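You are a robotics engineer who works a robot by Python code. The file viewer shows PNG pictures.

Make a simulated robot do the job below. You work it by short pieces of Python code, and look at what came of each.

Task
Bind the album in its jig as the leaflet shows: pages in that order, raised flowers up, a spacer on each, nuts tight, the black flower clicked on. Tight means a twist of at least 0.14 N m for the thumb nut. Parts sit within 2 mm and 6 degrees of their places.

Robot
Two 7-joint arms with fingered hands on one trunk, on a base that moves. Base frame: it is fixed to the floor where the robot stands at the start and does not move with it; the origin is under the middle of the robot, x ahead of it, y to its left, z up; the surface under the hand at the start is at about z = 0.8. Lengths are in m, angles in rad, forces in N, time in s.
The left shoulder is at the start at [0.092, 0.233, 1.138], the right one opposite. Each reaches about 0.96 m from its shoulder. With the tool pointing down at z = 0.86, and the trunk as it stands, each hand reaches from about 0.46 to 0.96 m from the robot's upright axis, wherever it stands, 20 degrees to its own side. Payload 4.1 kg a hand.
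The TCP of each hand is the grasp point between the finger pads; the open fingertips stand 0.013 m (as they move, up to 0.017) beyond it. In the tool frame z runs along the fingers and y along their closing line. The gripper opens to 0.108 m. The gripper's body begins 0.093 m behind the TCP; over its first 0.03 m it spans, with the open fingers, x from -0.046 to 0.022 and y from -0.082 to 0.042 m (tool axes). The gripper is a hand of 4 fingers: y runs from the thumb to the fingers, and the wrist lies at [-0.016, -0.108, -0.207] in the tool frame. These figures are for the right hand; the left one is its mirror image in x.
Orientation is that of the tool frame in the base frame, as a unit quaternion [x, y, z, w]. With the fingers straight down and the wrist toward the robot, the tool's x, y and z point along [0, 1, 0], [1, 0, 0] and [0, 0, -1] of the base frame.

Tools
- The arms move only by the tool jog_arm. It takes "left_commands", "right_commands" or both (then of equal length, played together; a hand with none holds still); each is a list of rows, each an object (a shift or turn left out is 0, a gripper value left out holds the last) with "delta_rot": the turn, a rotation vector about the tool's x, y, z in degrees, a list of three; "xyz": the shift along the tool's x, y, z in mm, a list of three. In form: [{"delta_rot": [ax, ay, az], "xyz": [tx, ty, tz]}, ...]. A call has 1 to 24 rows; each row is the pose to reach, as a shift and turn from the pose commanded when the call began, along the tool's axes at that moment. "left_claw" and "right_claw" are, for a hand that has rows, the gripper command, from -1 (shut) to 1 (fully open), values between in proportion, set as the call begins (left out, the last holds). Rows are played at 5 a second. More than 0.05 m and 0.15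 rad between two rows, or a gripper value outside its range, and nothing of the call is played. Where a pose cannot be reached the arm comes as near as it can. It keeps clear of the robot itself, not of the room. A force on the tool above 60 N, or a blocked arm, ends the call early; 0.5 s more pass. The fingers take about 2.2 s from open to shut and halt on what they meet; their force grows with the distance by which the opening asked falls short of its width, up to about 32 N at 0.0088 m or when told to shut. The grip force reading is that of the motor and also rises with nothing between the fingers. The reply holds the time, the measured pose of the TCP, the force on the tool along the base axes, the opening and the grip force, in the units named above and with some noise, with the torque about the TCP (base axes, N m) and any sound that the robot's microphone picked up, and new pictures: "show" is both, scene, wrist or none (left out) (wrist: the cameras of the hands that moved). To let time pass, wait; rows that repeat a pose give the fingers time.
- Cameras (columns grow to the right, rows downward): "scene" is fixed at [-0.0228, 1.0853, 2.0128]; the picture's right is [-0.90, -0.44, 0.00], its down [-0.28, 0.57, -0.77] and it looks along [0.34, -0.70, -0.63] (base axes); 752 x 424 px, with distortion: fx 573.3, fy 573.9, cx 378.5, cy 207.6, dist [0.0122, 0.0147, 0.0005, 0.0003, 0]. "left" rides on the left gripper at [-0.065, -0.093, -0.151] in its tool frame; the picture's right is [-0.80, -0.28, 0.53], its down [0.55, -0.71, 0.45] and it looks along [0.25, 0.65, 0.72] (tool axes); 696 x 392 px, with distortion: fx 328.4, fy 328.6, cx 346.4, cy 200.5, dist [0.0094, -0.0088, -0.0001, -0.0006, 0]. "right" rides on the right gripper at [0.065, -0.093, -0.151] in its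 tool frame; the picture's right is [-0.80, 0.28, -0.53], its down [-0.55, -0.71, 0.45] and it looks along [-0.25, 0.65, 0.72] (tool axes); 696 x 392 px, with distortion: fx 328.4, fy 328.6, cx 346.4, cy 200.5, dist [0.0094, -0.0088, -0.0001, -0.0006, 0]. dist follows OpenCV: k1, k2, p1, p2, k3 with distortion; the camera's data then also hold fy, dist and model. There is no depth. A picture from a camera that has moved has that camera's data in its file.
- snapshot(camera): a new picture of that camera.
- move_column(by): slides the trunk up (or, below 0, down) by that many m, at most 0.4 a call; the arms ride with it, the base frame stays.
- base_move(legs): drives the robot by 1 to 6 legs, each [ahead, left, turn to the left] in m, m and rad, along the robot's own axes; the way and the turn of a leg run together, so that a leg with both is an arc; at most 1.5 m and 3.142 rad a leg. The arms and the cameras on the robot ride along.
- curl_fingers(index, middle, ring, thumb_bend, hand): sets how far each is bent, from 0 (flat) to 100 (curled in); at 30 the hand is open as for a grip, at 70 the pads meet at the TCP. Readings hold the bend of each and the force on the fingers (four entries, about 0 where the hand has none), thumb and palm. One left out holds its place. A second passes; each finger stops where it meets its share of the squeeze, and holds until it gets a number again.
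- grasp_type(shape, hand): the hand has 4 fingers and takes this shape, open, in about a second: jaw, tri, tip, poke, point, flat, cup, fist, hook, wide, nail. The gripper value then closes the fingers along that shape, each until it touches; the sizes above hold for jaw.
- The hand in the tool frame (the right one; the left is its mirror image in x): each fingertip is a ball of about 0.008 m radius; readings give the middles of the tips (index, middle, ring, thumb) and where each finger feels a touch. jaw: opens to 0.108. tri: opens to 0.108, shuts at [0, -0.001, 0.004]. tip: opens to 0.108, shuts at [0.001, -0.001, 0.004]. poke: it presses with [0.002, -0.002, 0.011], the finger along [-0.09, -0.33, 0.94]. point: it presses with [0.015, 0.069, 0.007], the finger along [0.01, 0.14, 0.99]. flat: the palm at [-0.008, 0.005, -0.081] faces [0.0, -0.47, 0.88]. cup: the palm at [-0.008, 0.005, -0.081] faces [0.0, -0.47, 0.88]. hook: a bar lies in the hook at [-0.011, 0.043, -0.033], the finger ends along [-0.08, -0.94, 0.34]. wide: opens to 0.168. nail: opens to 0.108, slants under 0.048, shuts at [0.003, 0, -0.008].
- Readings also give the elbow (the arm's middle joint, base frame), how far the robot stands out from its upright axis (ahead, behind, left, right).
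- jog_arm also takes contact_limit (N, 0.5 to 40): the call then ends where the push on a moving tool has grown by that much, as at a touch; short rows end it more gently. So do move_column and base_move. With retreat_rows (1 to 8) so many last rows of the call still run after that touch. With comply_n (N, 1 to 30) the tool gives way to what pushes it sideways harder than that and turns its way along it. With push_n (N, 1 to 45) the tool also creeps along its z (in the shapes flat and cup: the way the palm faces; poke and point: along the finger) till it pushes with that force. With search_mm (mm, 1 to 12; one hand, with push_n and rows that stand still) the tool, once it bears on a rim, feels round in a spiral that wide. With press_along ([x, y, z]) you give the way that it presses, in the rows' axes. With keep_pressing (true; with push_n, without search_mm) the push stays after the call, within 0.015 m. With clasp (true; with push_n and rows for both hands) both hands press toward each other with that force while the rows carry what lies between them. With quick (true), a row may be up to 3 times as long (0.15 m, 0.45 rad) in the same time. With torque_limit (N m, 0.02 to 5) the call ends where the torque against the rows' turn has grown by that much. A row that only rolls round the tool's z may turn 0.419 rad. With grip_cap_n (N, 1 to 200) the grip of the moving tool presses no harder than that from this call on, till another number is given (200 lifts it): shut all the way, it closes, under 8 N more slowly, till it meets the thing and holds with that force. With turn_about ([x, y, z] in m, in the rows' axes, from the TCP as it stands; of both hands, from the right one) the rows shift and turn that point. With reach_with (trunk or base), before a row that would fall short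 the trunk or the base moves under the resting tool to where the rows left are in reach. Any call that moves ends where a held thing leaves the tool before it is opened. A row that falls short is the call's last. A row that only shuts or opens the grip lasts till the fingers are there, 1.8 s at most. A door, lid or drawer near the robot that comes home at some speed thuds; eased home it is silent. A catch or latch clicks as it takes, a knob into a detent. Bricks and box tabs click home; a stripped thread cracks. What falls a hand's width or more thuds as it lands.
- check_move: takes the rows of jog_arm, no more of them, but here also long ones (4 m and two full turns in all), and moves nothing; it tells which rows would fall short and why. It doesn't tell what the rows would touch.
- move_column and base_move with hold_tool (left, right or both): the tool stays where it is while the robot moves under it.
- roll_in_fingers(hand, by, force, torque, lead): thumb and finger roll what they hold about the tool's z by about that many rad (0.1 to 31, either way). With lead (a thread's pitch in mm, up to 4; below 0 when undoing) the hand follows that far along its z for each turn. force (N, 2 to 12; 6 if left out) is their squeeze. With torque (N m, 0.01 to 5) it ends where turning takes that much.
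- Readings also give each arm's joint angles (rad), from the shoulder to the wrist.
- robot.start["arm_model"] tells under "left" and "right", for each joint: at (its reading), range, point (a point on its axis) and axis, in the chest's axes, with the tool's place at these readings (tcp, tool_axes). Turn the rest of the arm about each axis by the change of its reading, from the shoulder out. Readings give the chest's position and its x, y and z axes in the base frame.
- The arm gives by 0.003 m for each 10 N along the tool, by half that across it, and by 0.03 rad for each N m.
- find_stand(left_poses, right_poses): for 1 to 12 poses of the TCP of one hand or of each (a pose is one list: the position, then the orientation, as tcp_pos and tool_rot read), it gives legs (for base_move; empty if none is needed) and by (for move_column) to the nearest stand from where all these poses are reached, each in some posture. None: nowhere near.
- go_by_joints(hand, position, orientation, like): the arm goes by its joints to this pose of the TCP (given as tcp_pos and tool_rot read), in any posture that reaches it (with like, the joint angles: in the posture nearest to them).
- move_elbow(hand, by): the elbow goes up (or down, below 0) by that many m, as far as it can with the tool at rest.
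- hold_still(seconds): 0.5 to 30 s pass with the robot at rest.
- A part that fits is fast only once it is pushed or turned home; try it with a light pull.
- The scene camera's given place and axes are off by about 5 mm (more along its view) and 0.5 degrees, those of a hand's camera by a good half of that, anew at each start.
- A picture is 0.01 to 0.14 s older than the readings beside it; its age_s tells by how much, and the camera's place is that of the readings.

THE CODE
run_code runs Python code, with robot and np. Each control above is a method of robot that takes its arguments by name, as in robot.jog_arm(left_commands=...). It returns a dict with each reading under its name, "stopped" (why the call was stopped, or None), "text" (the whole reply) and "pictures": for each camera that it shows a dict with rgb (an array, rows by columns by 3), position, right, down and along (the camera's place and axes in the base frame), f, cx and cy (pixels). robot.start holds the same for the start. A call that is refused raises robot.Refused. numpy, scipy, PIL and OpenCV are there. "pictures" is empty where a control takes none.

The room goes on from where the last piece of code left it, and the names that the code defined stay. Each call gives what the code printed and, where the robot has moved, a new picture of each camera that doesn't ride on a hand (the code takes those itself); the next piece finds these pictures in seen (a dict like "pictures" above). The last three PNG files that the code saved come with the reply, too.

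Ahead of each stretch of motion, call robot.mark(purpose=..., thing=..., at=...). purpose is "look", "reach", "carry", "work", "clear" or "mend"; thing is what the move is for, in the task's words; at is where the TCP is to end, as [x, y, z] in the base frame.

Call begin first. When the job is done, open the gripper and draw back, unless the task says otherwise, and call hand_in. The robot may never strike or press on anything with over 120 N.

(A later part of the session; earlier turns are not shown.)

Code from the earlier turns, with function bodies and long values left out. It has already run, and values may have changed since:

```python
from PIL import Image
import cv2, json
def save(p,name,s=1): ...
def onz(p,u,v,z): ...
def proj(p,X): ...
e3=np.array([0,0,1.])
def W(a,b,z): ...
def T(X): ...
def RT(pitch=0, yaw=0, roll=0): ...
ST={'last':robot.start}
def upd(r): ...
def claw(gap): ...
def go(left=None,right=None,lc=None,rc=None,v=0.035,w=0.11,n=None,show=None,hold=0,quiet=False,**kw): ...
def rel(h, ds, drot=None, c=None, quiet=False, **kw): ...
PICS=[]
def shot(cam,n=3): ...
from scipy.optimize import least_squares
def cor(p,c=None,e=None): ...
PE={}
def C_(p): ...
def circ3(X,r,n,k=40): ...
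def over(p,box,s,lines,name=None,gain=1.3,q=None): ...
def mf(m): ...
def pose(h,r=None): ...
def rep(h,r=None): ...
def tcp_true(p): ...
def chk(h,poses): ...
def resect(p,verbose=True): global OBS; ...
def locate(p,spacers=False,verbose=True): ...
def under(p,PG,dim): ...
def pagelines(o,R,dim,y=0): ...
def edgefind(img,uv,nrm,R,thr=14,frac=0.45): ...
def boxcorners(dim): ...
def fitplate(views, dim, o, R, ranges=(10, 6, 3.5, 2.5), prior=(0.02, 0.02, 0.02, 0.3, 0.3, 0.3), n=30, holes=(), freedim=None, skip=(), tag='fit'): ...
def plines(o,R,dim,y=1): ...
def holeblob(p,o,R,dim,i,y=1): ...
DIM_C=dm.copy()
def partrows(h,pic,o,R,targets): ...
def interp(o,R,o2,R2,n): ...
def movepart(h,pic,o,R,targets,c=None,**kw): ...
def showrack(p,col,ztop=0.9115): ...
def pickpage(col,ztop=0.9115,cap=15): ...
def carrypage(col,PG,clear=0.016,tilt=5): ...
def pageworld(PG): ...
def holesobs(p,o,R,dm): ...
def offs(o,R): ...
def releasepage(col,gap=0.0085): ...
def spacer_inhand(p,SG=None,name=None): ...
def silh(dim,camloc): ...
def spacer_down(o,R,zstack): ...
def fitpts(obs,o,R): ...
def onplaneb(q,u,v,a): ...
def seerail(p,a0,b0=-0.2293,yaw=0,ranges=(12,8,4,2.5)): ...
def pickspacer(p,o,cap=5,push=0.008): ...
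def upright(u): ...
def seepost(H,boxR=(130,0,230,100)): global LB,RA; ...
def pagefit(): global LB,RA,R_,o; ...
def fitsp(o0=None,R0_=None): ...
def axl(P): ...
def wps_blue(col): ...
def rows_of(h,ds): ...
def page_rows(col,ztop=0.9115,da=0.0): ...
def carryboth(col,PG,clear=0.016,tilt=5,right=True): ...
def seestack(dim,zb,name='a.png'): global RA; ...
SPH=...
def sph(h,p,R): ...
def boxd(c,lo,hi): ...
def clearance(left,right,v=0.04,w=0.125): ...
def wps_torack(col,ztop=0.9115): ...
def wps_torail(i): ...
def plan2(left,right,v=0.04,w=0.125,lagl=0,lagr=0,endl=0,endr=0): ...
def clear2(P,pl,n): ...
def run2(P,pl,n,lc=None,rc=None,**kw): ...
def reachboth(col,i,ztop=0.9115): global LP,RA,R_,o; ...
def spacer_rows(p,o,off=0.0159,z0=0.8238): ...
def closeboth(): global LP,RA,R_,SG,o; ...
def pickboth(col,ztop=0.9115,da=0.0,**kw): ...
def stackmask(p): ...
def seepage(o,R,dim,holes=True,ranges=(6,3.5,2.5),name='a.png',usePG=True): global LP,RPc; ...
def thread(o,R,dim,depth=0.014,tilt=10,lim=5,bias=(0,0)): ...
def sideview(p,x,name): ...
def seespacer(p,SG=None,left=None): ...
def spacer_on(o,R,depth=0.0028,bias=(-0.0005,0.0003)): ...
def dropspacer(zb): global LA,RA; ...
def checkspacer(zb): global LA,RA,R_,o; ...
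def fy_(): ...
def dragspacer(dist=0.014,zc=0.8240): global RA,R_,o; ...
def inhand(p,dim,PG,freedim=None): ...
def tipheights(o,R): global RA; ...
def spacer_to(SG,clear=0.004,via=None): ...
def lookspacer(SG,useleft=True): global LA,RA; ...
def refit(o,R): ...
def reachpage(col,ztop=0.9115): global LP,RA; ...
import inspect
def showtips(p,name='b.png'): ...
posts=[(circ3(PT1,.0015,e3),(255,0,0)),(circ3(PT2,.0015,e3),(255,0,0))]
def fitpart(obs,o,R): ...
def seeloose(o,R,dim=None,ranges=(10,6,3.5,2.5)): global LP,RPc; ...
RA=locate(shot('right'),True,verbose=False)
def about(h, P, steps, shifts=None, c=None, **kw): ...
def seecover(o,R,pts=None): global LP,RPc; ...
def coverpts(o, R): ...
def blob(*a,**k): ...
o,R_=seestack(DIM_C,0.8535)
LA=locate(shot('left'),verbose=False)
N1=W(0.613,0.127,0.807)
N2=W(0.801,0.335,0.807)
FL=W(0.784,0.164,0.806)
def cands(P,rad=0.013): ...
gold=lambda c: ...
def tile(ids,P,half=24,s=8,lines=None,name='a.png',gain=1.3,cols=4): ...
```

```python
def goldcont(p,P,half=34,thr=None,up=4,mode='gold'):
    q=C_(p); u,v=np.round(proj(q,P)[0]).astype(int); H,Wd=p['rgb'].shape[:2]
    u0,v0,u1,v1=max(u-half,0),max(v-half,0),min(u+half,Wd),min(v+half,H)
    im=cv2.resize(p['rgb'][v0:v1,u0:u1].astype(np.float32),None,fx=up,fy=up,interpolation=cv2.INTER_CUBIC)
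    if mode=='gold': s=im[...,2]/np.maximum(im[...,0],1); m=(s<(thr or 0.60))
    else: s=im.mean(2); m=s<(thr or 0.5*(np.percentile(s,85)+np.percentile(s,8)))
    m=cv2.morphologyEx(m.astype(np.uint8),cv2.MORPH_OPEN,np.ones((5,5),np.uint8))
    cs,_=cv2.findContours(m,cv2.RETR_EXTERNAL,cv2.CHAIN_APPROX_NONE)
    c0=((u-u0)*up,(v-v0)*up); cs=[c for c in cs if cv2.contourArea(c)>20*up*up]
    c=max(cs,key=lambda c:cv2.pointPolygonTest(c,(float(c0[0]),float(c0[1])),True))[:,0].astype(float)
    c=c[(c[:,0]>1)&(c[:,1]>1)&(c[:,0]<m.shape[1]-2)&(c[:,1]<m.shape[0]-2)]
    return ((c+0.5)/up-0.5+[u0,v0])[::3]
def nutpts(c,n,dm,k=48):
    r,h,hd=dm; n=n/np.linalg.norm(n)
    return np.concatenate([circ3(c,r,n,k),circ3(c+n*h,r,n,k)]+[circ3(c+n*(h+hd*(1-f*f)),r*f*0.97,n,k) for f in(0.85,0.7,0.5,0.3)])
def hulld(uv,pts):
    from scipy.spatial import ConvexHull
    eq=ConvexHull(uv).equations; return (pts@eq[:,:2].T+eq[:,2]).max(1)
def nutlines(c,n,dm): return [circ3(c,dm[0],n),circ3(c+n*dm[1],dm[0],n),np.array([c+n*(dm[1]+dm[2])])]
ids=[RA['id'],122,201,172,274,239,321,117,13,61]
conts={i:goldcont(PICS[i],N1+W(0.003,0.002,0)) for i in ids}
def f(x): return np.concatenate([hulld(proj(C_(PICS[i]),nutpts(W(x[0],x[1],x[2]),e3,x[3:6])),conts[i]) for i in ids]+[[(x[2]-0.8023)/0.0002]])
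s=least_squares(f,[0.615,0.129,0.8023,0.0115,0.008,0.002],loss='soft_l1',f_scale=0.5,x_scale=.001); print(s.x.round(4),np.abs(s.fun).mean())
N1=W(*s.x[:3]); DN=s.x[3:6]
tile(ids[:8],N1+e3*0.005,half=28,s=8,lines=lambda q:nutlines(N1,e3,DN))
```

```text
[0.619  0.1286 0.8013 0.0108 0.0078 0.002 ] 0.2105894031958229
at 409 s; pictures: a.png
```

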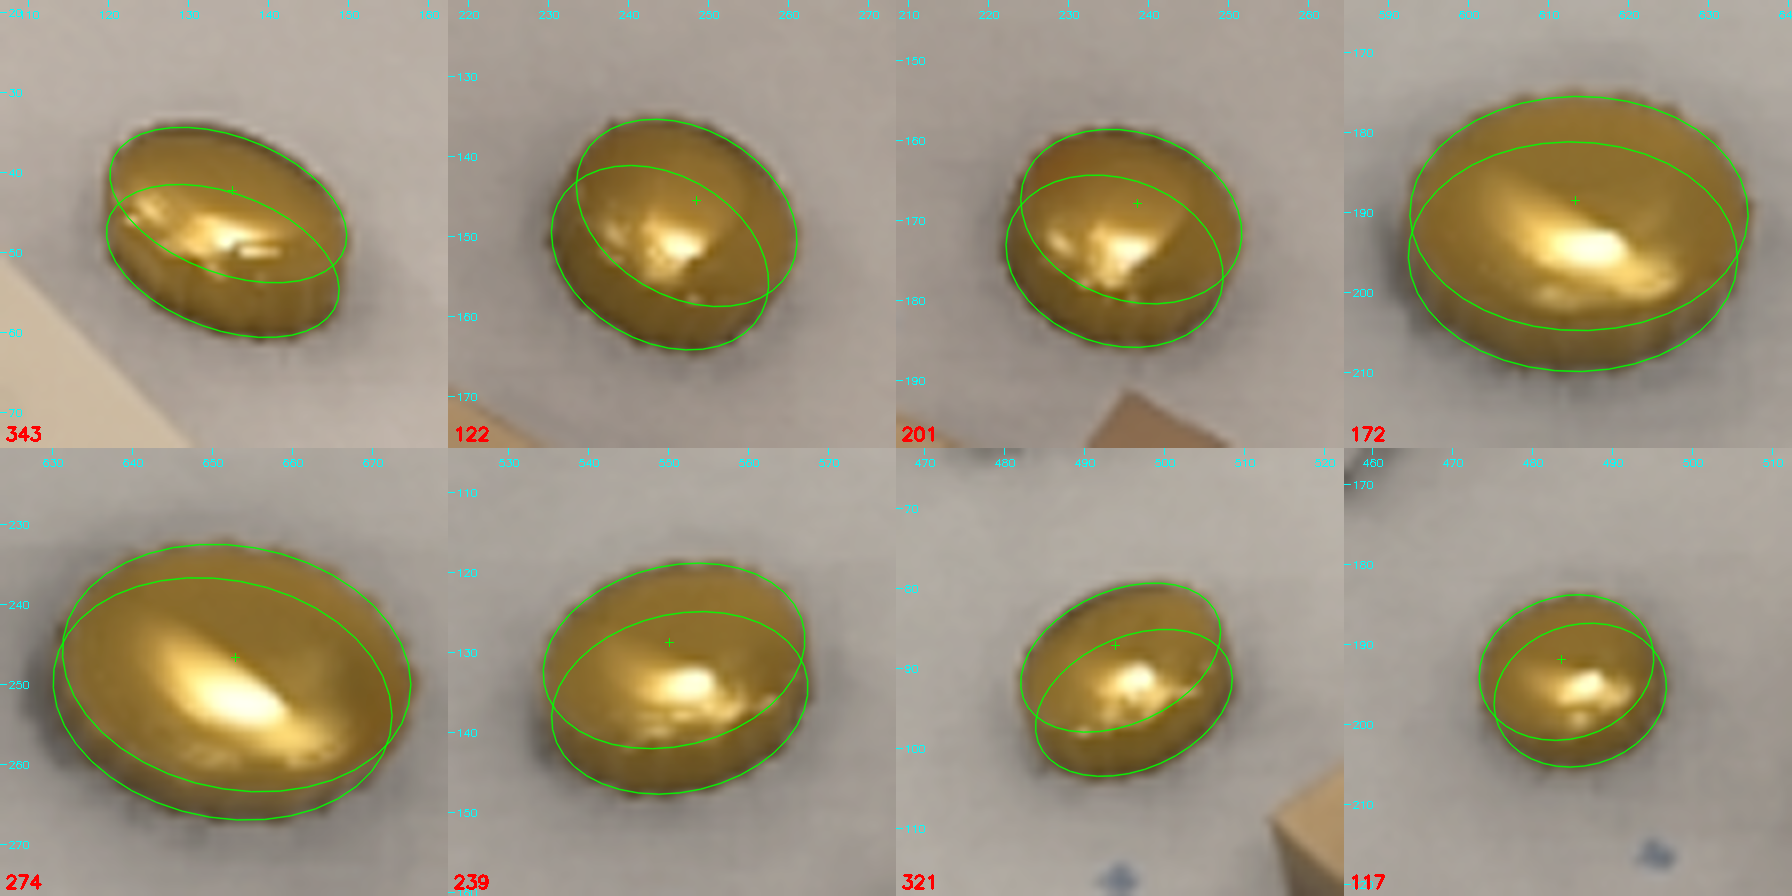

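```python
ps=shot('scene',6)
tile([237,239,319,16,17,30,1,ps['id']],N2,half=22,s=10,lines=lambda q:nutlines(N2*[1,1,0]+e3*0.802,e3,DN),name='a.png')
L=[c for c in cands(FL) if max(c[-1])<110]; 
for c in L: print(c)
```

```text
(1, 'left', True, 0.479, 63, 17, [464, 233], [66, 53, 29])
(3, 'left', True, 0.352, 56, 19, [397, 234], [71, 54, 26])
(5, 'left', True, 0.258, 46, 14, [345, 201], [74, 56, 24])
(6, 'left', True, 0.255, 47, 13, [351, 201], [70, 54, 24])
(7, 'left', True, 0.413, 32, 22, [281, 158], [38, 35, 33])
(8, 'left', True, 0.405, 30, 23, [268, 154], [68, 63, 59])
(9, 'left', True, 0.401, 29, 23, [262, 150], [66, 62, 58])
(10, 'left', True, 0.401, 29, 23, [261, 150], [70, 66, 61])
(11, 'left', True, 0.42, 34, 22, [288, 164], [50, 44, 37])
(13, 'left', True, 0.512, 41, -7, [419, 101], [50, 41, 26])
(19, 'left', True, 0.444, 30, 32, [217, 190], [33, 30, 28])
(20, 'left', True, 0.439, 28, 32, [228, 184], [30, 28, 27])
(21, 'left', True, 0.438, 28, 32, [228, 183], [28, 26, 26])
(22, 'left', True, 0.437, 26, 32, [222, 176], [44, 41, 37])
(23, 'left', True, 0.454, 34, 30, [263, 199], [81, 78, 77])
(25, 'left', True, 0.33, 65, -25, [545, 216], [91, 69, 29])
(26, 'left', False, 0.287, 63, -26, [532, 181], [79, 59, 24])
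(27, 'left', False, 0.286, 63, -26, [532, 182], [74, 55, 22])
(30, 'left', False, 0.441, 47, -9, [561, 291], [72, 55, 27])
(48, 'left', False, 0.405, 45, -12, [437, 89], [58, 46, 25])
(59, 'right', True, 0.403, 32, 9, [276, 48], [65, 50, 29])
(61, 'right', True, 0.397, 31, 9, [279, 40], [61, 47, 27])
(63, 'right', True, 0.397, 31, 9, [280, 39], [57, 45, 27])
(65, 'right', True, 0.397, 31, 9, [280, 39], [56, 44, 26])
(68, 'right', True, 0.418, 26, 14, [276, 107], [54, 43, 28])
(70, 'right', True, 0.419, 31, 9, [248, 104], [55, 43, 27])
(77, 'left', True, 0.458, 31, 34, [239, 196], [32, 30, 29])
(78, 'left', True, 0.442, 27, 34, [219, 184], [24, 21, 20])
(79, 'left', True, 0.442, 27, 34, [219, 184], [24, 22, 20])
(81, 'left', True, 0.439, 28, 31, [209, 182], [43, 40, 38])
(83, 'left', True, 0.435, 27, 31, [204, 179], [85, 78, 71])
(85, 'left', True, 0.428, 32, 22, [283, 156], [44, 38, 42])
(87, 'left', True, 0.428, 32, 22, [283, 156], [43, 38, 42])
(90, 'left', True, 0.416, 29, 23, [266, 146], [67, 63, 59])
(93, 'left', True, 0.416, 29, 23, [266, 146], [70, 65, 62])
(96, 'left', True, 0.417, 29, 22, [266, 140], [66, 61, 57])
(97, 'left', True, 0.417, 29, 22, [266, 140], [70, 64, 61])
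(99, 'left', True, 0.413, 28, 22, [260, 137], [69, 65, 62])
(101, 'left', True, 0.414, 28, 23, [258, 139], [66, 62, 60])
(102, 'left', True, 0.414, 28, 23, [258, 139], [63, 59, 57])
(104, 'left', True, 0.404, 29, 23, [262, 143], [64, 60, 57])
(106, 'left', True, 0.401, 28, 23, [260, 143], [63, 59, 56])
(108, 'left', True, 0.404, 28, 16, [210, 211], [16, 15, 14])
(110, 'left', True, 0.392, 29, 8, [159, 320], [49, 46, 45])
(112, 'left', True, 0.389, 28, 8, [155, 318], [50, 47, 46])
(114, 'left', True, 0.417, 35, 7, [205, 324], [61, 49, 29])
(116, 'right', True, 0.404, 33, 9, [281, 52], [55, 43, 26])
(117, 'left', True, 0.464, 44, -13, [366, 168], [49, 40, 25])
(118, 'right', True, 0.397, 32, 9, [280, 42], [54, 41, 24])
(119, 'left', True, 0.463, 44, -13, [366, 167], [48, 39, 23])
(120, 'right', True, 0.396, 31, 9, [281, 40], [53, 41, 25])
(121, 'left', True, 0.463, 44, -13, [366, 167], [50, 40, 25])
(122, 'right', True, 0.402, 31, 8, [287, 37], [65, 50, 28])
(123, 'left', True, 0.463, 44, -13, [366, 167], [53, 43, 26])
(124, 'right', True, 0.396, 31, 8, [283, 38], [57, 44, 27])
(125, 'left', True, 0.463, 44, -13, [366, 167], [48, 39, 24])
(126, 'left', False, 0.341, 55, -17, [493, 153], [76, 58, 26])
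(128, 'left', False, 0.319, 52, -17, [486, 135], [79, 60, 25])
(142, 'right', True, 0.397, 35, 11, [302, 39], [67, 52, 29])
(144, 'right', True, 0.393, 34, 10, [305, 27], [64, 50, 27])
(146, 'left', True, 0.458, 37, -8, [413, 70], [54, 44, 26])
(148, 'left', True, 0.438, 35, -9, [409, 52], [51, 40, 23])
(160, 'right', True, 0.405, 32, 9, [287, 50], [52, 41, 24])
(162, 'right', True, 0.402, 31, 9, [288, 45], [57, 45, 28])
(164, 'right', True, 0.4, 31, 10, [289, 44], [64, 50, 29])
(166, 'right', True, 0.4, 31, 9, [289, 44], [63, 49, 28])
(168, 'left', True, 0.385, 47, -13, [458, 114], [64, 50, 26])
(172, 'left', True, 0.362, 43, -12, [446, 98], [62, 47, 24])
(174, 'left', True, 0.494, 33, 10, [471, 333], [53, 44, 29])
(175, 'left', True, 0.494, 33, 10, [471, 333], [49, 40, 26])
(179, 'left', False, 0.495, 33, 11, [470, 335], [37, 31, 24])
(201, 'right', True, 0.41, 33, 12, [278, 62], [56, 43, 25])
(203, 'right', True, 0.41, 33, 12, [278, 62], [59, 46, 28])
(205, 'right', True, 0.406, 32, 12, [278, 58], [54, 43, 26])
(207, 'right', True, 0.407, 32, 12, [278, 56], [57, 44, 26])
(209, 'right', True, 0.407, 32, 12, [278, 56], [60, 47, 27])
(211, 'left', False, 0.325, 60, -19, [510, 181], [81, 61, 26])
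(213, 'left', False, 0.297, 56, -21, [511, 160], [70, 53, 24])
(231, 'right', True, 0.407, 32, 10, [280, 56], [63, 49, 28])
(233, 'right', True, 0.401, 32, 10, [282, 47], [64, 51, 31])
(235, 'right', True, 0.402, 31, 10, [283, 48], [62, 49, 29])
(237, 'left', True, 0.432, 41, -10, [430, 86], [58, 46, 26])
(239, 'left', True, 0.41, 37, -10, [421, 66], [67, 54, 30])
(240, 'left', False, 0.41, 37, -10, [421, 67], [57, 47, 28])
(264, 'right', True, 0.403, 33, 9, [273, 52], [68, 53, 30])
(266, 'right', True, 0.403, 32, 9, [279, 47], [59, 46, 27])
(268, 'right', True, 0.403, 32, 9, [277, 48], [65, 51, 30])
(270, 'right', True, 0.401, 31, 9, [279, 45], [62, 48, 28])
(272, 'right', True, 0.4, 31, 9, [279, 45], [58, 46, 28])
(274, 'left', True, 0.365, 51, -14, [473, 136], [71, 54, 26])
(276, 'left', True, 0.338, 47, -14, [465, 116], [67, 51, 24])
(309, 'right', True, 0.408, 33, 11, [285, 64], [63, 49, 28])
(311, 'right', True, 0.406, 32, 10, [287, 52], [64, 50, 29])
(313, 'right', True, 0.405, 31, 10, [289, 50], [64, 50, 29])
(315, 'right', True, 0.403, 31, 9, [289, 49], [61, 48, 29])
(317, 'right', True, 0.403, 31, 9, [289, 49], [63, 50, 30])
(319, 'left', True, 0.491, 36, -8, [409, 63], [53, 43, 28])
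(321, 'left', True, 0.473, 32, -8, [396, 44], [63, 51, 31])
at 409 s; pictures: a.png
```

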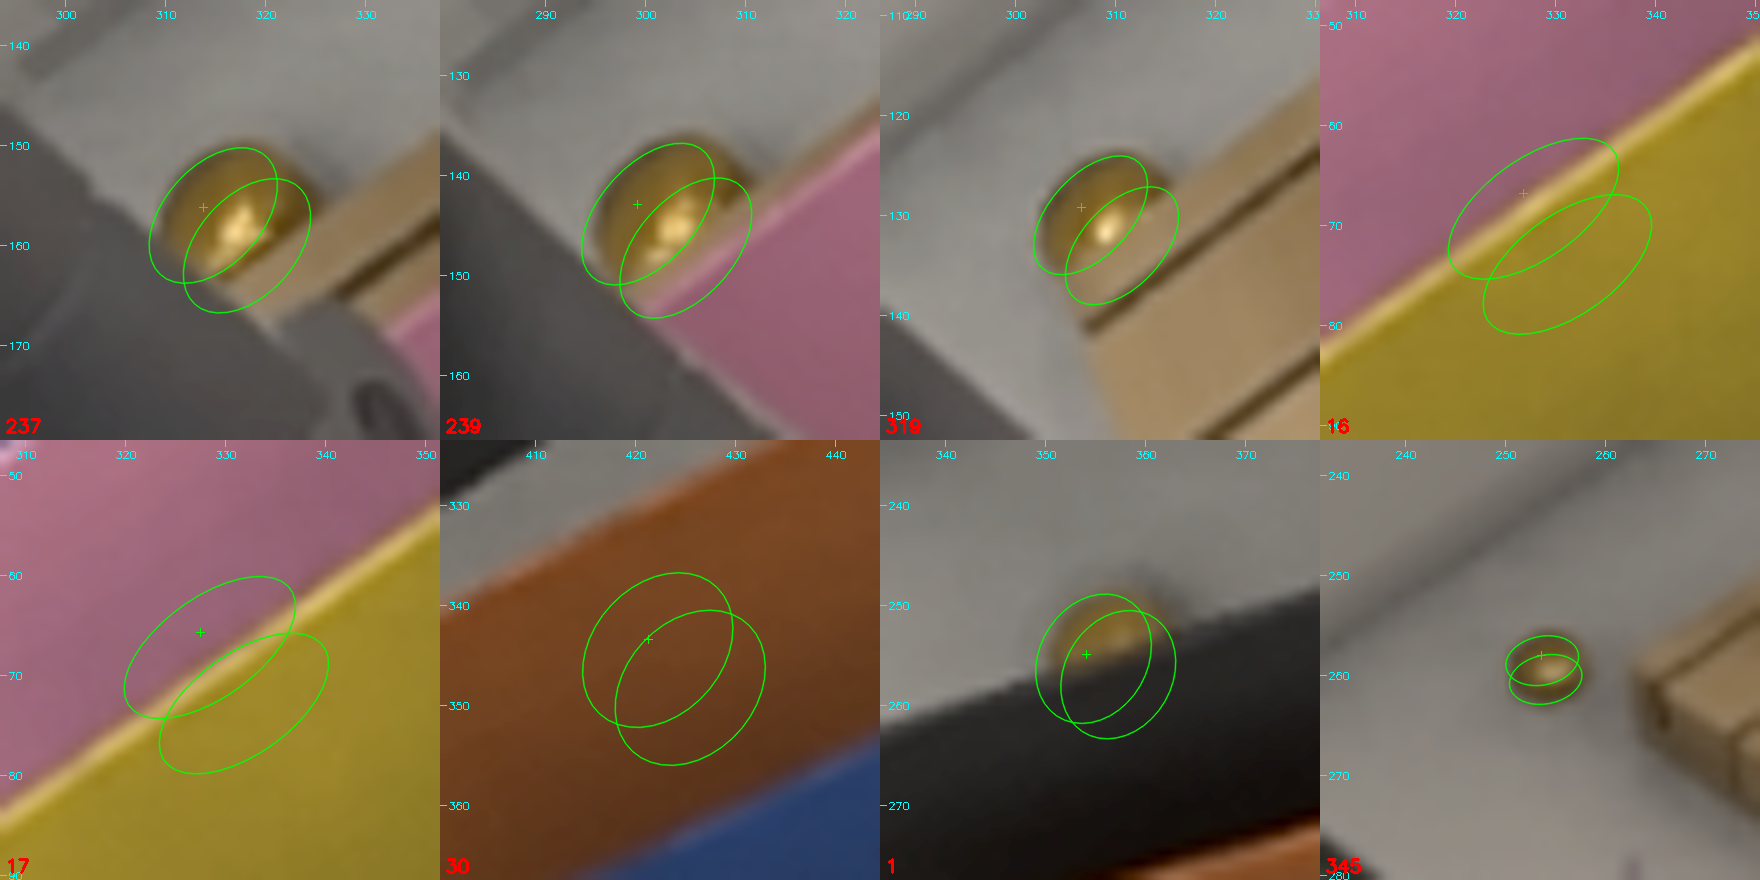

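```python
N2=W(0.8016,0.3335,0.8017)
for i in (26,211,213,126,128): locate(PICS[i],verbose=True)
tile([5,26,213,25,276,317,142,68],FL,half=27,s=9,gain=1.9,name='a.png')
```

```text
resect left 1 rms 0.01 [ 0.2 -0.3  0.3] [-0.01 -0.    0.01]
resect left 1 rms 0.02 [0.6 0.1 0.4] [-0.01  0.01  0.01]
at 409 s; pictures: a.png
```

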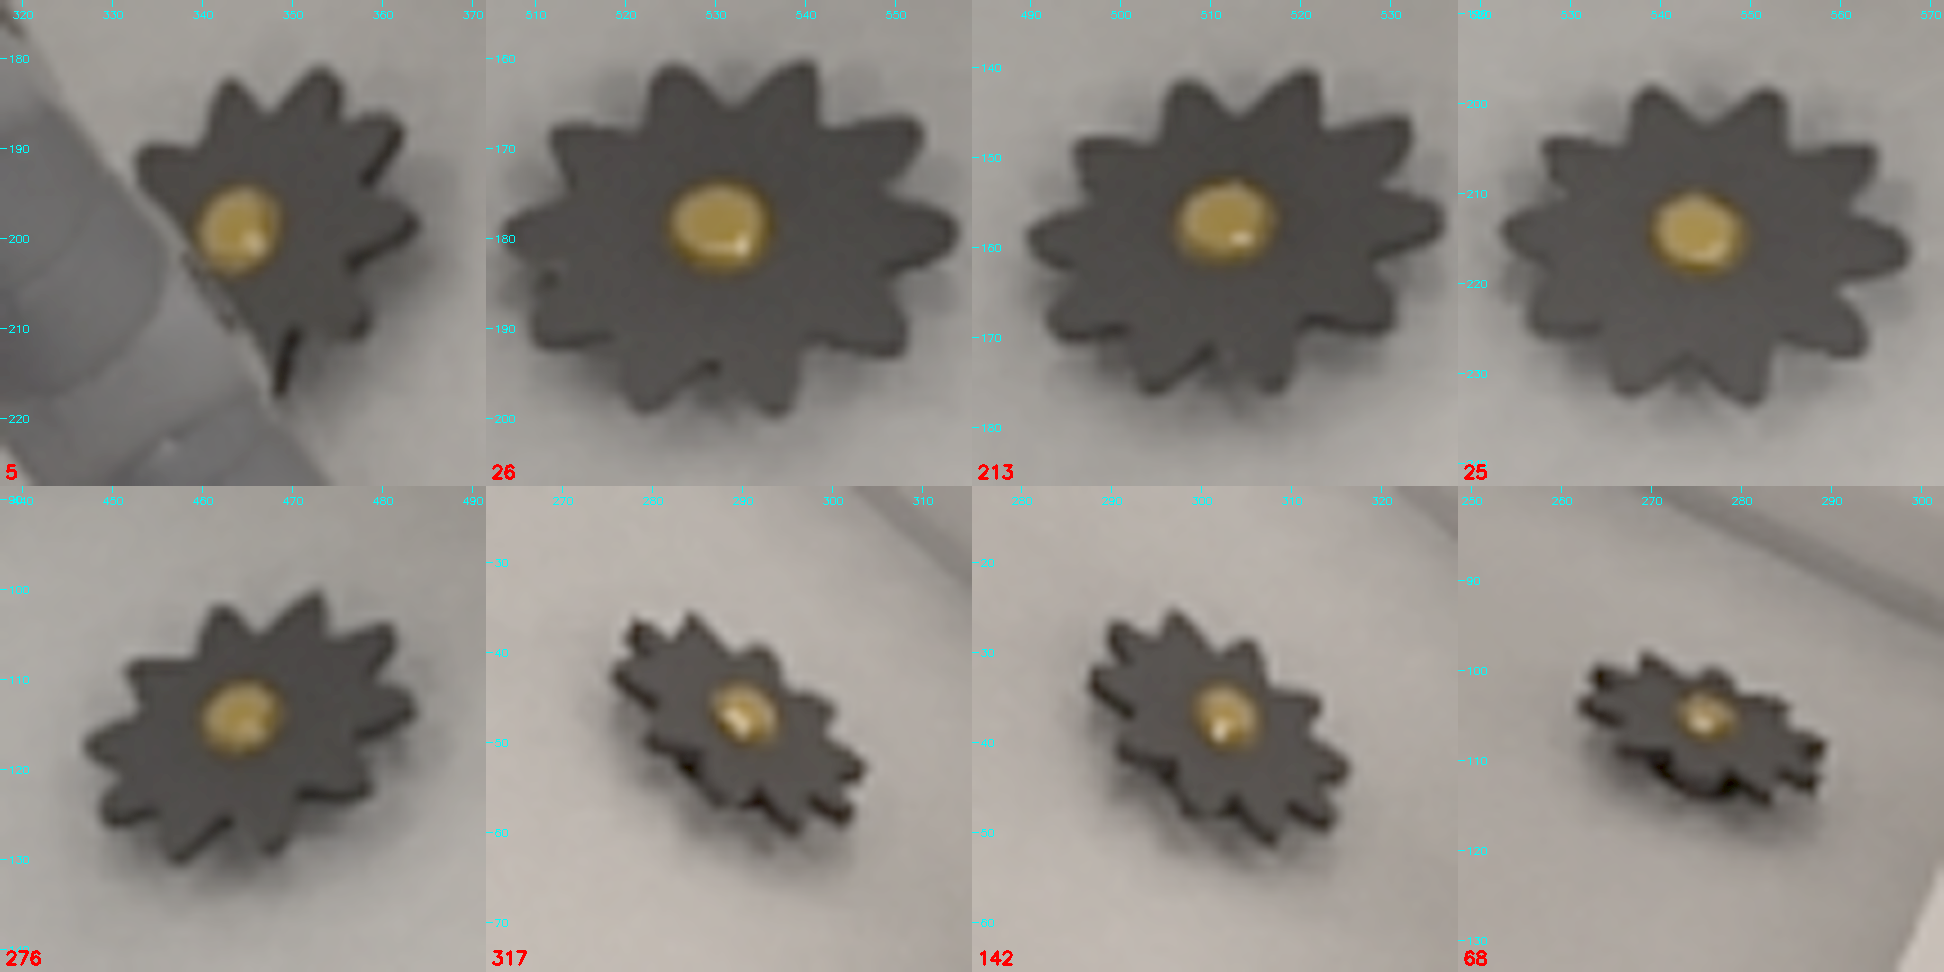

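```python
print(SPH.round(3))
r=ST['last']; print(T(r['chest position']).round(3),r['trunk travel left (down, up)'],r['stands out'],T(np.r_[r['robot x, y, heading'][:2],0]))
def c1(h,P,R,via=None):
    t=chk(h,(via or [])+[(P,R)]); return t.split('\nleft fingertips')[0].split('\nright fingertips')[0][:330]
via=[(W(0.55,0.13,0.95),RT(0))]
print('N1',c1('left',W(0.619,0.1286,0.8165),RT(0,-10),via))
for yaw in(0,20,40,-20,-40):
    print('N2',yaw,c1('left',W(0.8016,0.3335,0.8165),RT(0,yaw),via))
for yaw in(0,-20,20):
    print('FL',yaw,c1('left',W(0.784,0.164,0.8165),RT(0,yaw),via))
print('PT2',c1('left',W(0.548,0.0055,0.87),RT(0,-30),via))
for P,R in((W(0.548,0.085,0.87),RT(0,-10)),(W(0.548,0.0055,0.87),RT(0,-30)),(W(0.548,0.0055,0.87),RT(0,-45)),(W(0.488,0.046,0.87),RT(0,-30))):
    cl,rl=sph('left',P,R); cr,rr=sph('right',*pose('right')); print((np.linalg.norm(cl[:,None]-cr[None],axis=2)-rl[:,None]-rr[None]).min().round(3))
```

```text
[[ 0.     0.015 -0.005  0.018]
 [ 0.    -0.015 -0.005  0.018]
 [-0.01   0.03  -0.045  0.036]
 [ 0.    -0.03  -0.05   0.028]
 [-0.012 -0.02  -0.11   0.055]
 [ 0.065 -0.093 -0.151  0.035]
 [-0.014 -0.065 -0.16   0.05 ]
 [-0.016 -0.108 -0.207  0.06 ]]
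[-5.70e-02  1.00e-03  1.22e+00] [-0.726, 0.214] [0.671, 0.289, 0.51, 0.533] [-0.05705391 -0.00130455  0.        ]
N1 every row is in reach
N2 0 every row is in reach
N2 20 every row is in reach
N2 40 every row is in reach
N2 -20 every row is in reach
N2 -40 left hand would fall short: row 2 (row 2: the arm is stretched; short by 0.019 m and 0.035 rad; the last pose is in reach with the trunk moved by -0.1 m; with reach_with the robot looks for a place from which the rows are in reach)
FL 0 every row is in reach
FL -20 every row is in reach
FL 20 every row is in reach
PT2 every row is in reach
0.039
-0.0
0.028
0.056
at 409 s; pictures: scene
```

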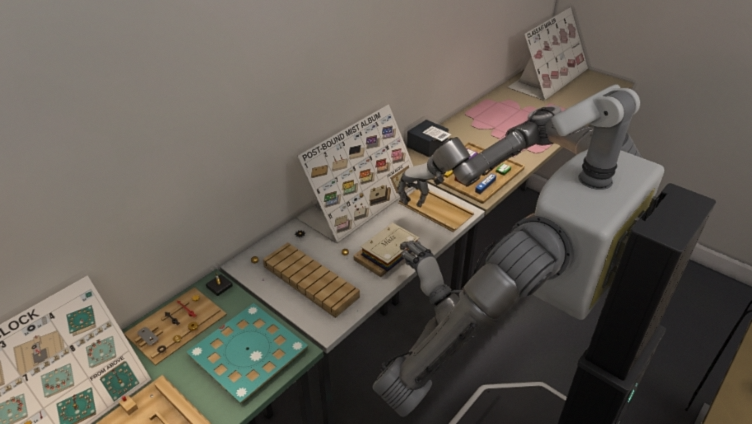

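```python
robot.mark(purpose='reach',thing='thumb nut',at=list(W(0.619,0.1286,0.8165)))
r=upd(robot.grasp_type(shape='tip',hand='left')); rep('left')
RN=RT(0,-8)
r=go(left=[(W(0.462,0.098,0.942),RT(58,-10)),(W(0.565,0.125,0.925),RT(20,-8)),(W(0.617,0.129,0.868),RT(2,-8)),(W(0.6185,0.129,0.846),RN)],lc=claw(0.034),v=0.04,w=0.125)
print(r['left_fingertips'])
LP=locate(shot('left')); RA=locate(shot('right'))
over(LP,(200,120,520,392),4,nutlines(N1,e3,DN),'a.png'); save(RA,'b.png',2); print(T(tcp_true(LP)[0]).round(4))
```

```text
left t 409.9 T [0.4265 0.0751 0.8965] pyr [ 81.35 -11.04  -4.82] F [ 0.4  0.  -0.2] M [-0.03  0.   -0.02] gap 0.1056 ff [0.1, 0.1, 0.1, 0.1, 0.0, 0.0] stop None
left t 413.0 T [0.6128 0.1304 0.8448] pyr [ 0.03 -8.16  0.12] F [-0.3  0.6  0.2] M [ 0.02 -0.    0.02] gap 0.035 ff [0.0, 0.0, 0.0, 0.0, 0.0, 0.1] stop None
[[-0.0009, 0.0249, 0.0037], [0.0082, -0.0035, -0.0508], [0.0267, -0.0081, -0.0588], [0.0026, -0.0259, 0.0035]]
resect left 7 rms 0.09 [ 0.3 -0.7  1.2] [-0.01 -0.    0.02]
resect right 27 rms 0.16 [ 0.4 -0.4  1.3] [-0.14  0.03 -0.12]
[0.6131 0.1297 0.846 ]
at 413 s; pictures: scene, a.png, b.png
```

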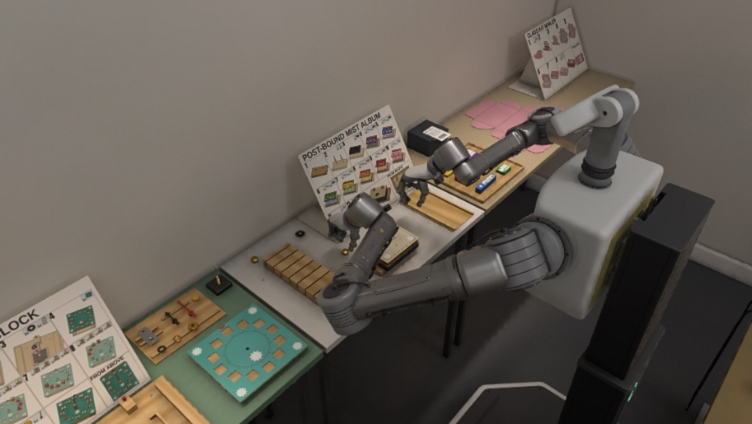

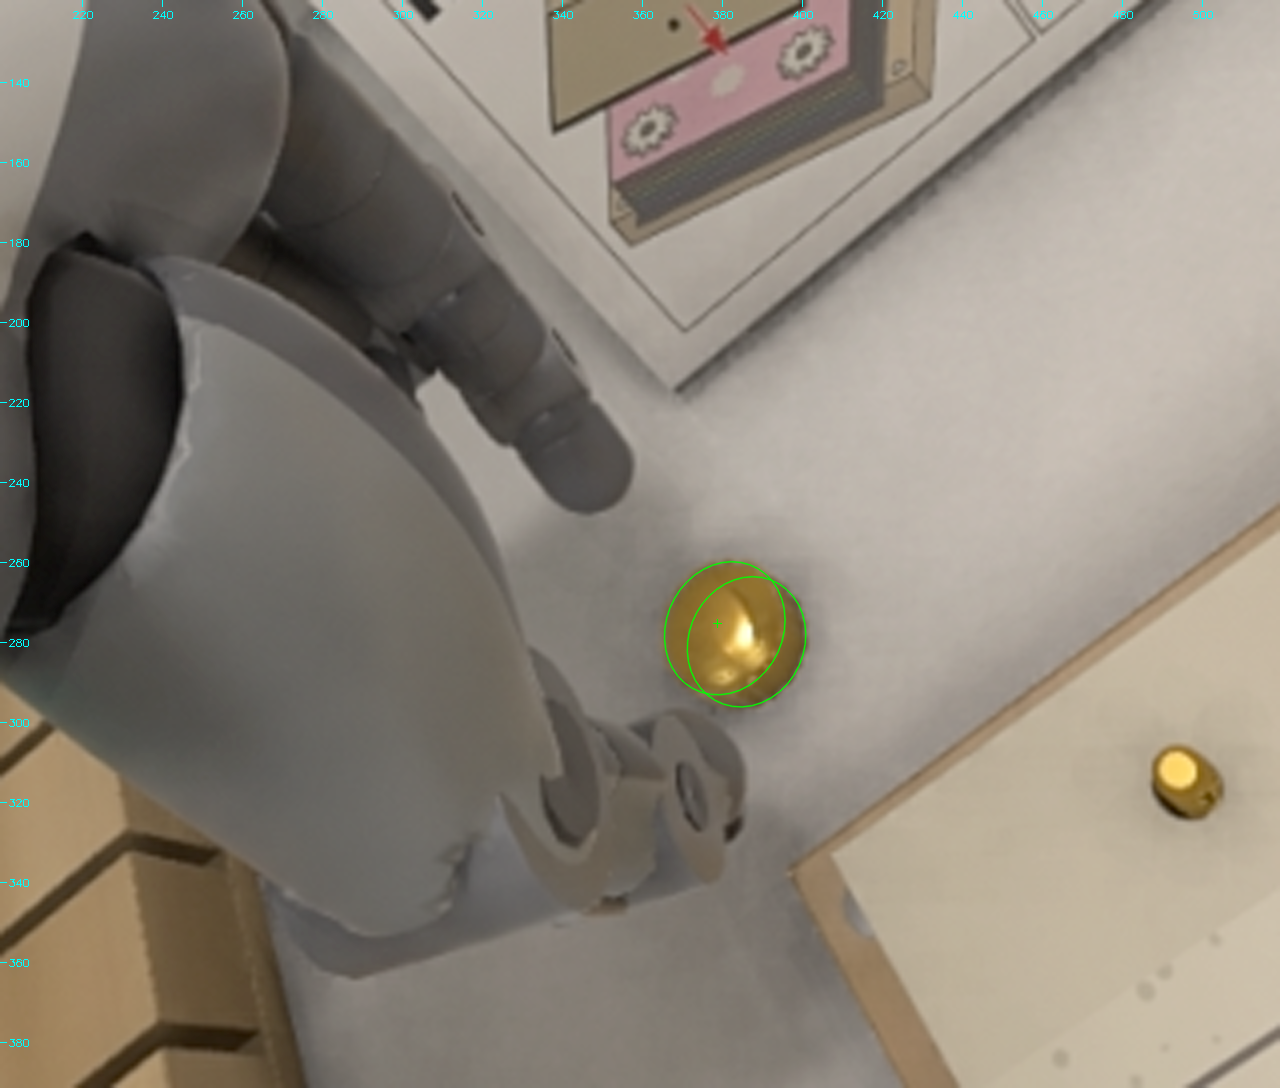

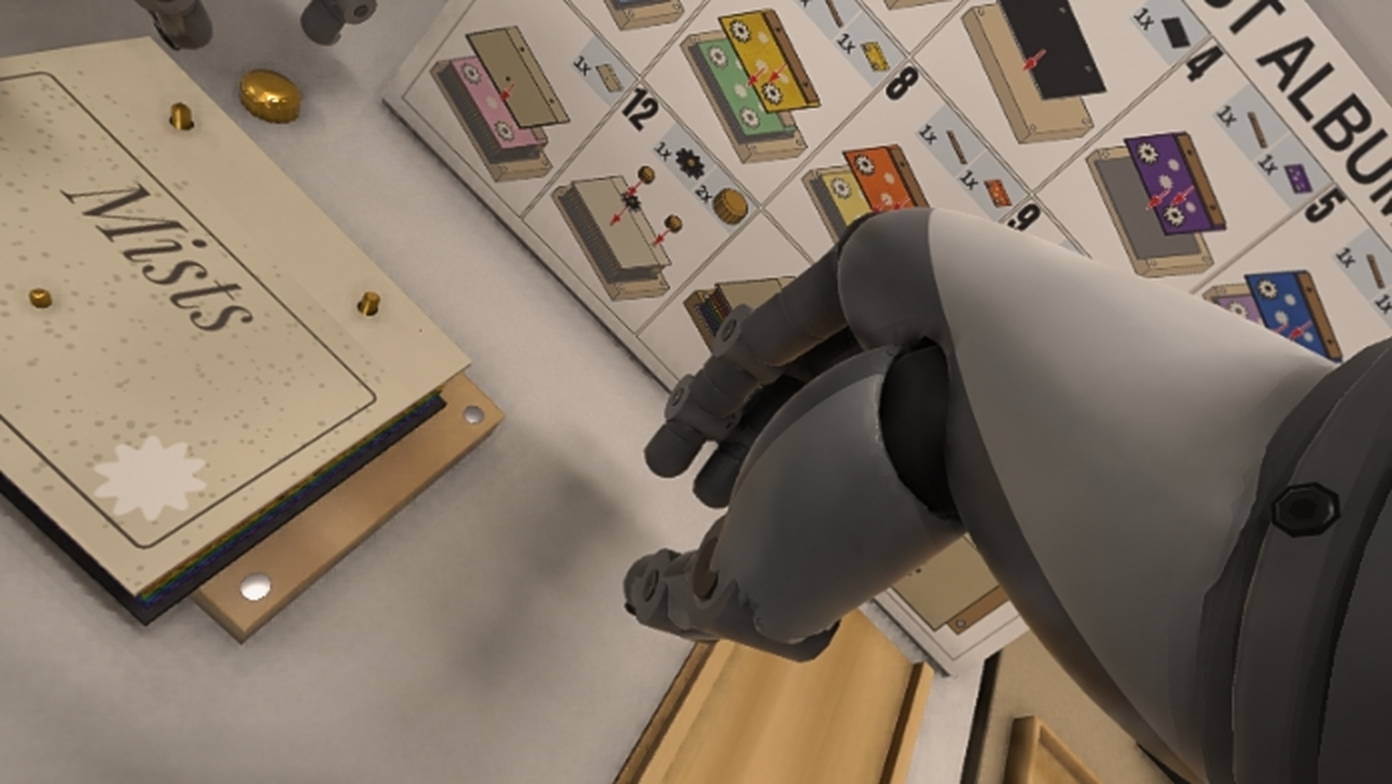

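```python
r=upd(robot.grasp_type(shape='nail',hand='left')); rep('left'); print(r['left_fingertips'])
tp=T(tcp_true(LP)[0]); d=np.array([0.619,0.1286,0.832])-tp
r=rel('left',[d*[0.1,0.1,0],d*[0.25,0.25,0],d*[0.5,0.5,0.05],d*[0.75,0.75,0.15],d*[0.95,0.95,0.35],d*[1,1,0.6],d*[1,1,0.85],d],c=claw(0.033)); print(r['left_fingertips'],r['left_bend'])
LP=locate(shot('left')); RA=locate(shot('right'))
over(LP,(200,120,520,392),4,nutlines(N1,e3,DN),'a.png'); over(RA,(60,0,220,90),9,nutlines(N1,e3,DN),'b.png'); print(T(tcp_true(LP)[0]).round(4))
```

```text
left t 413.9 T [0.6129 0.1302 0.8446] pyr [ 0.13 -8.12  0.13] F [-0.6  0.6 -0.6] M [ 0.03 -0.01 -0.02] gap 0.1032 ff [0.1, 0.0, 0.1, 0.0, 0.0, 0.1] stop None
[[0.0, 0.0597, 0.0038], [0.0082, -0.0035, -0.0508], [0.0267, -0.0081, -0.0588], [0.0069, -0.0602, 0.0013]]
left t 417.9 T [0.6215 0.1278 0.8344] pyr [ 0.26 -8.06  0.03] F [0.7 0.2 0.7] M [ 0.02 -0.    0.  ] gap 0.0329 ff [0.1, 0.0, 0.1, 0.1, 0.0, 0.0] stop None
[[-0.0018, 0.0243, -0.0087], [0.0096, -0.0043, -0.0513], [0.0268, -0.0072, -0.0602], [-0.0001, -0.0253, -0.0087]] [66.0, 93.0, 95.0, 30.0]
resect left 6 rms 0.12 [-0.9 -0.4 -0.5] [ 0.01  0.   -0.05]
resect right 27 rms 0.16 [ 0.3 -0.3  1.2] [-0.14  0.02 -0.12]
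[0.6206 0.1275 0.8338]
at 418 s; pictures: scene, a.png, b.png
```

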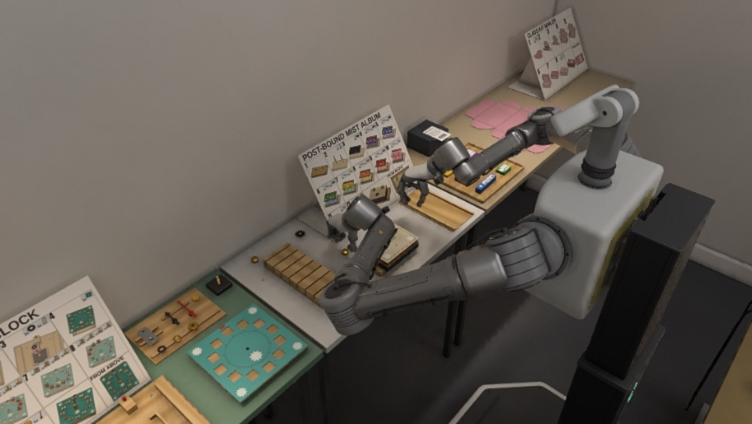

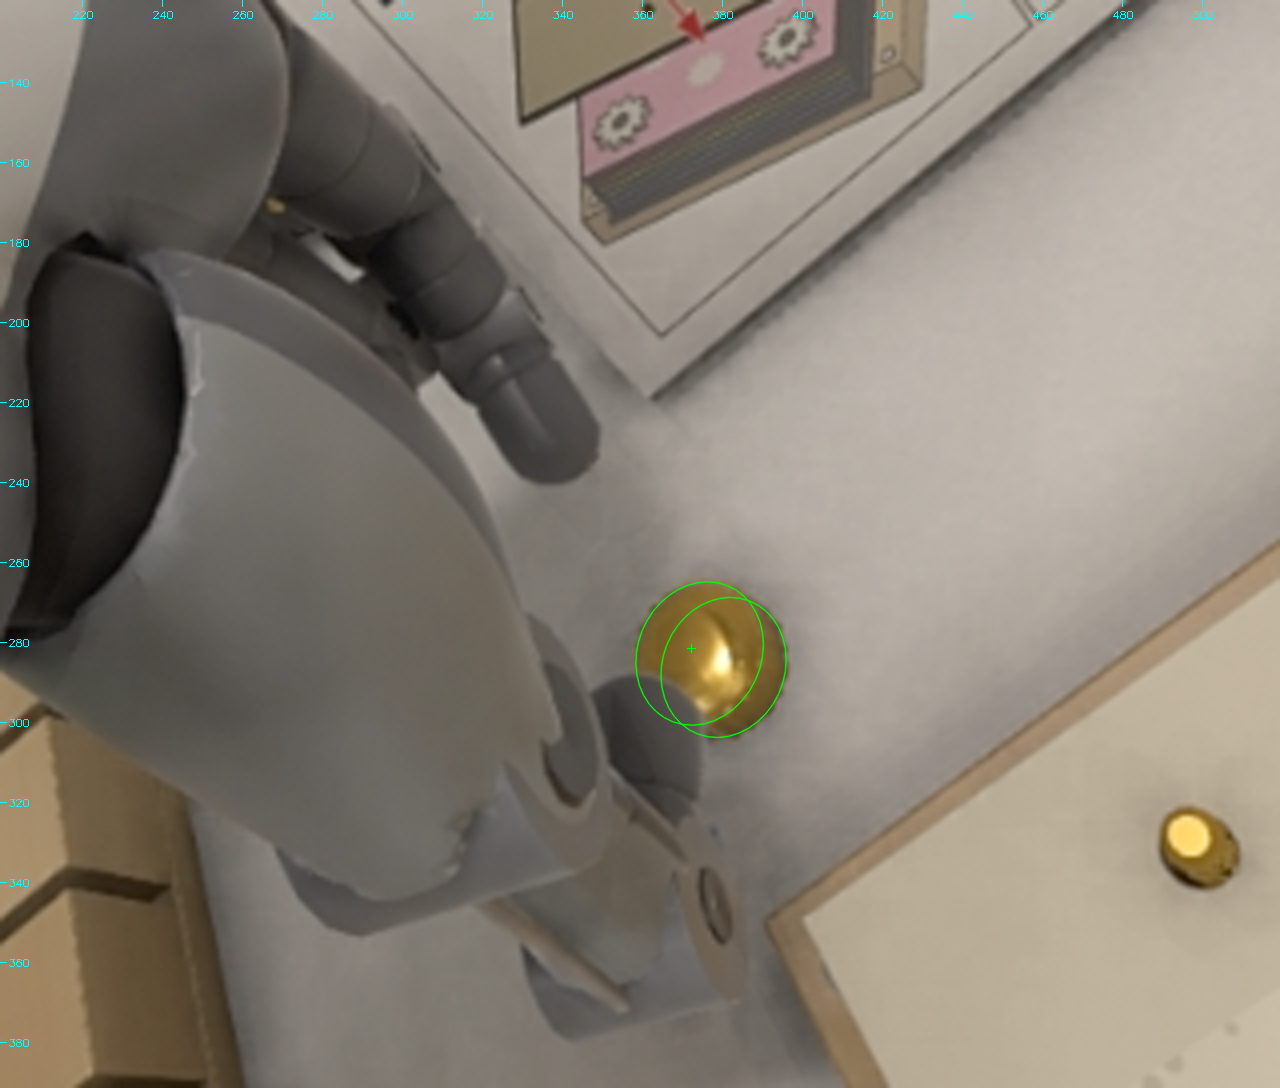

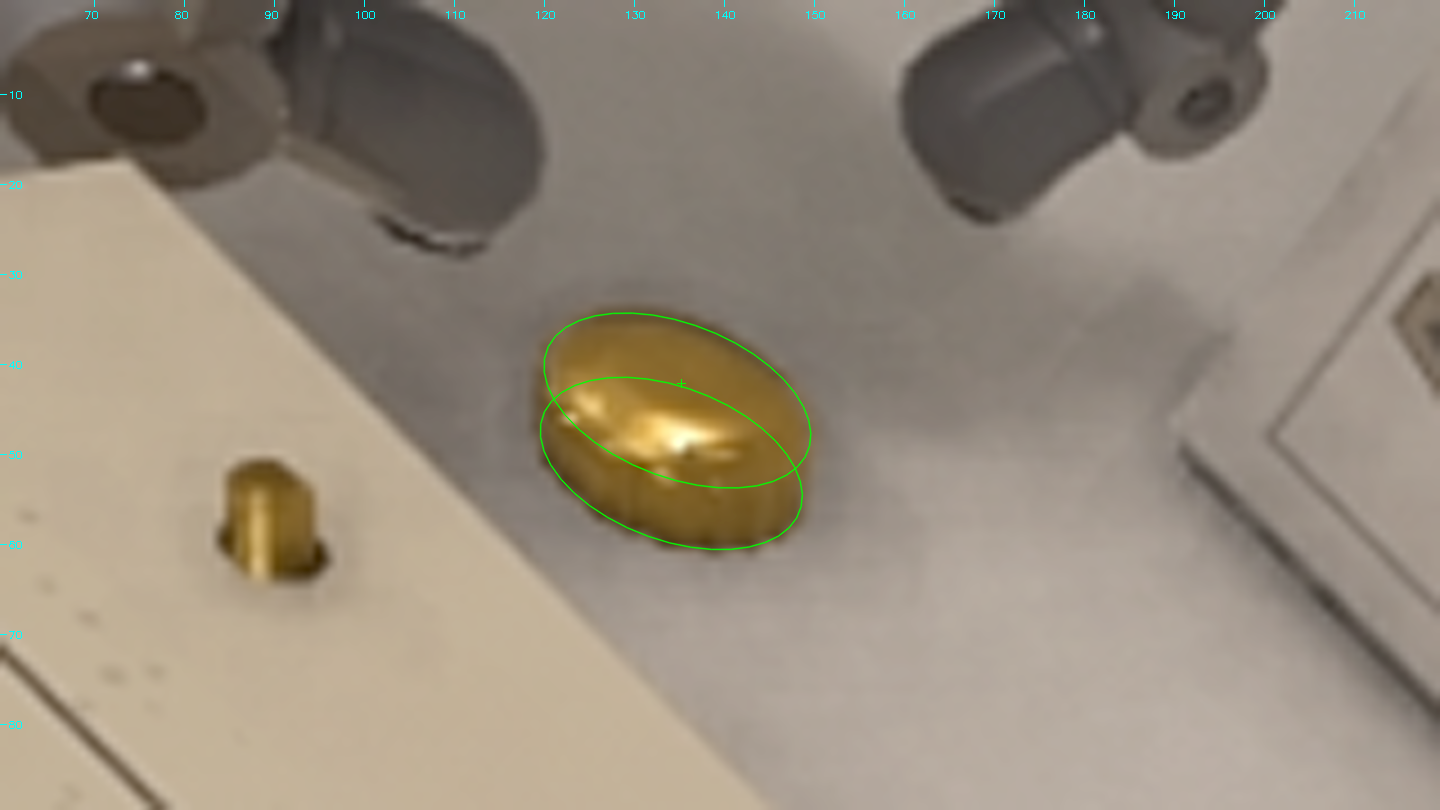

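```python
def tri2(obs):
    X=W(0.6,0.1,0.84)
    s=least_squares(lambda x:np.concatenate([proj(q,x)[0]-uv for q,uv in obs]),X,x_scale=.001); return s.x,s.fun.round(1)
tp,tR=tcp_true(LP)
X,e=tri2([(C_(LP),(378.3,346)),(C_(RA),(76,11.3))]); print('thumb joint',T(X).round(4),e,'tool',(tR.T@(X-tp)).round(4))
X,e=tri2([(C_(LP),(331.8,193.5)),(C_(RA),(193.3,11))]); print('index joint',T(X).round(4),e,'tool',(tR.T@(X-tp)).round(4))
print('jig corner',T(onz(C_(LP),391.3,349,0.8204)).round(4),'cover corner',T(onz(C_(LP),400,348.7,0.8553)).round(4))
sideview(LP,-0.004,'a.png')
```

```text
thumb joint [0.5716 0.1284 0.8502] [-0.  -0.2 -0.3  0.1] tool [-0.0059 -0.0487 -0.0166]
index joint [0.6574 0.1125 0.8506] [ 0.4  0.5  0.7 -0.6] tool [-0.0097  0.0386 -0.0166]
jig corner [0.578  0.1343 0.8204] cover corner [0.5638 0.1191 0.8553]
at 418 s; pictures: a.png
```

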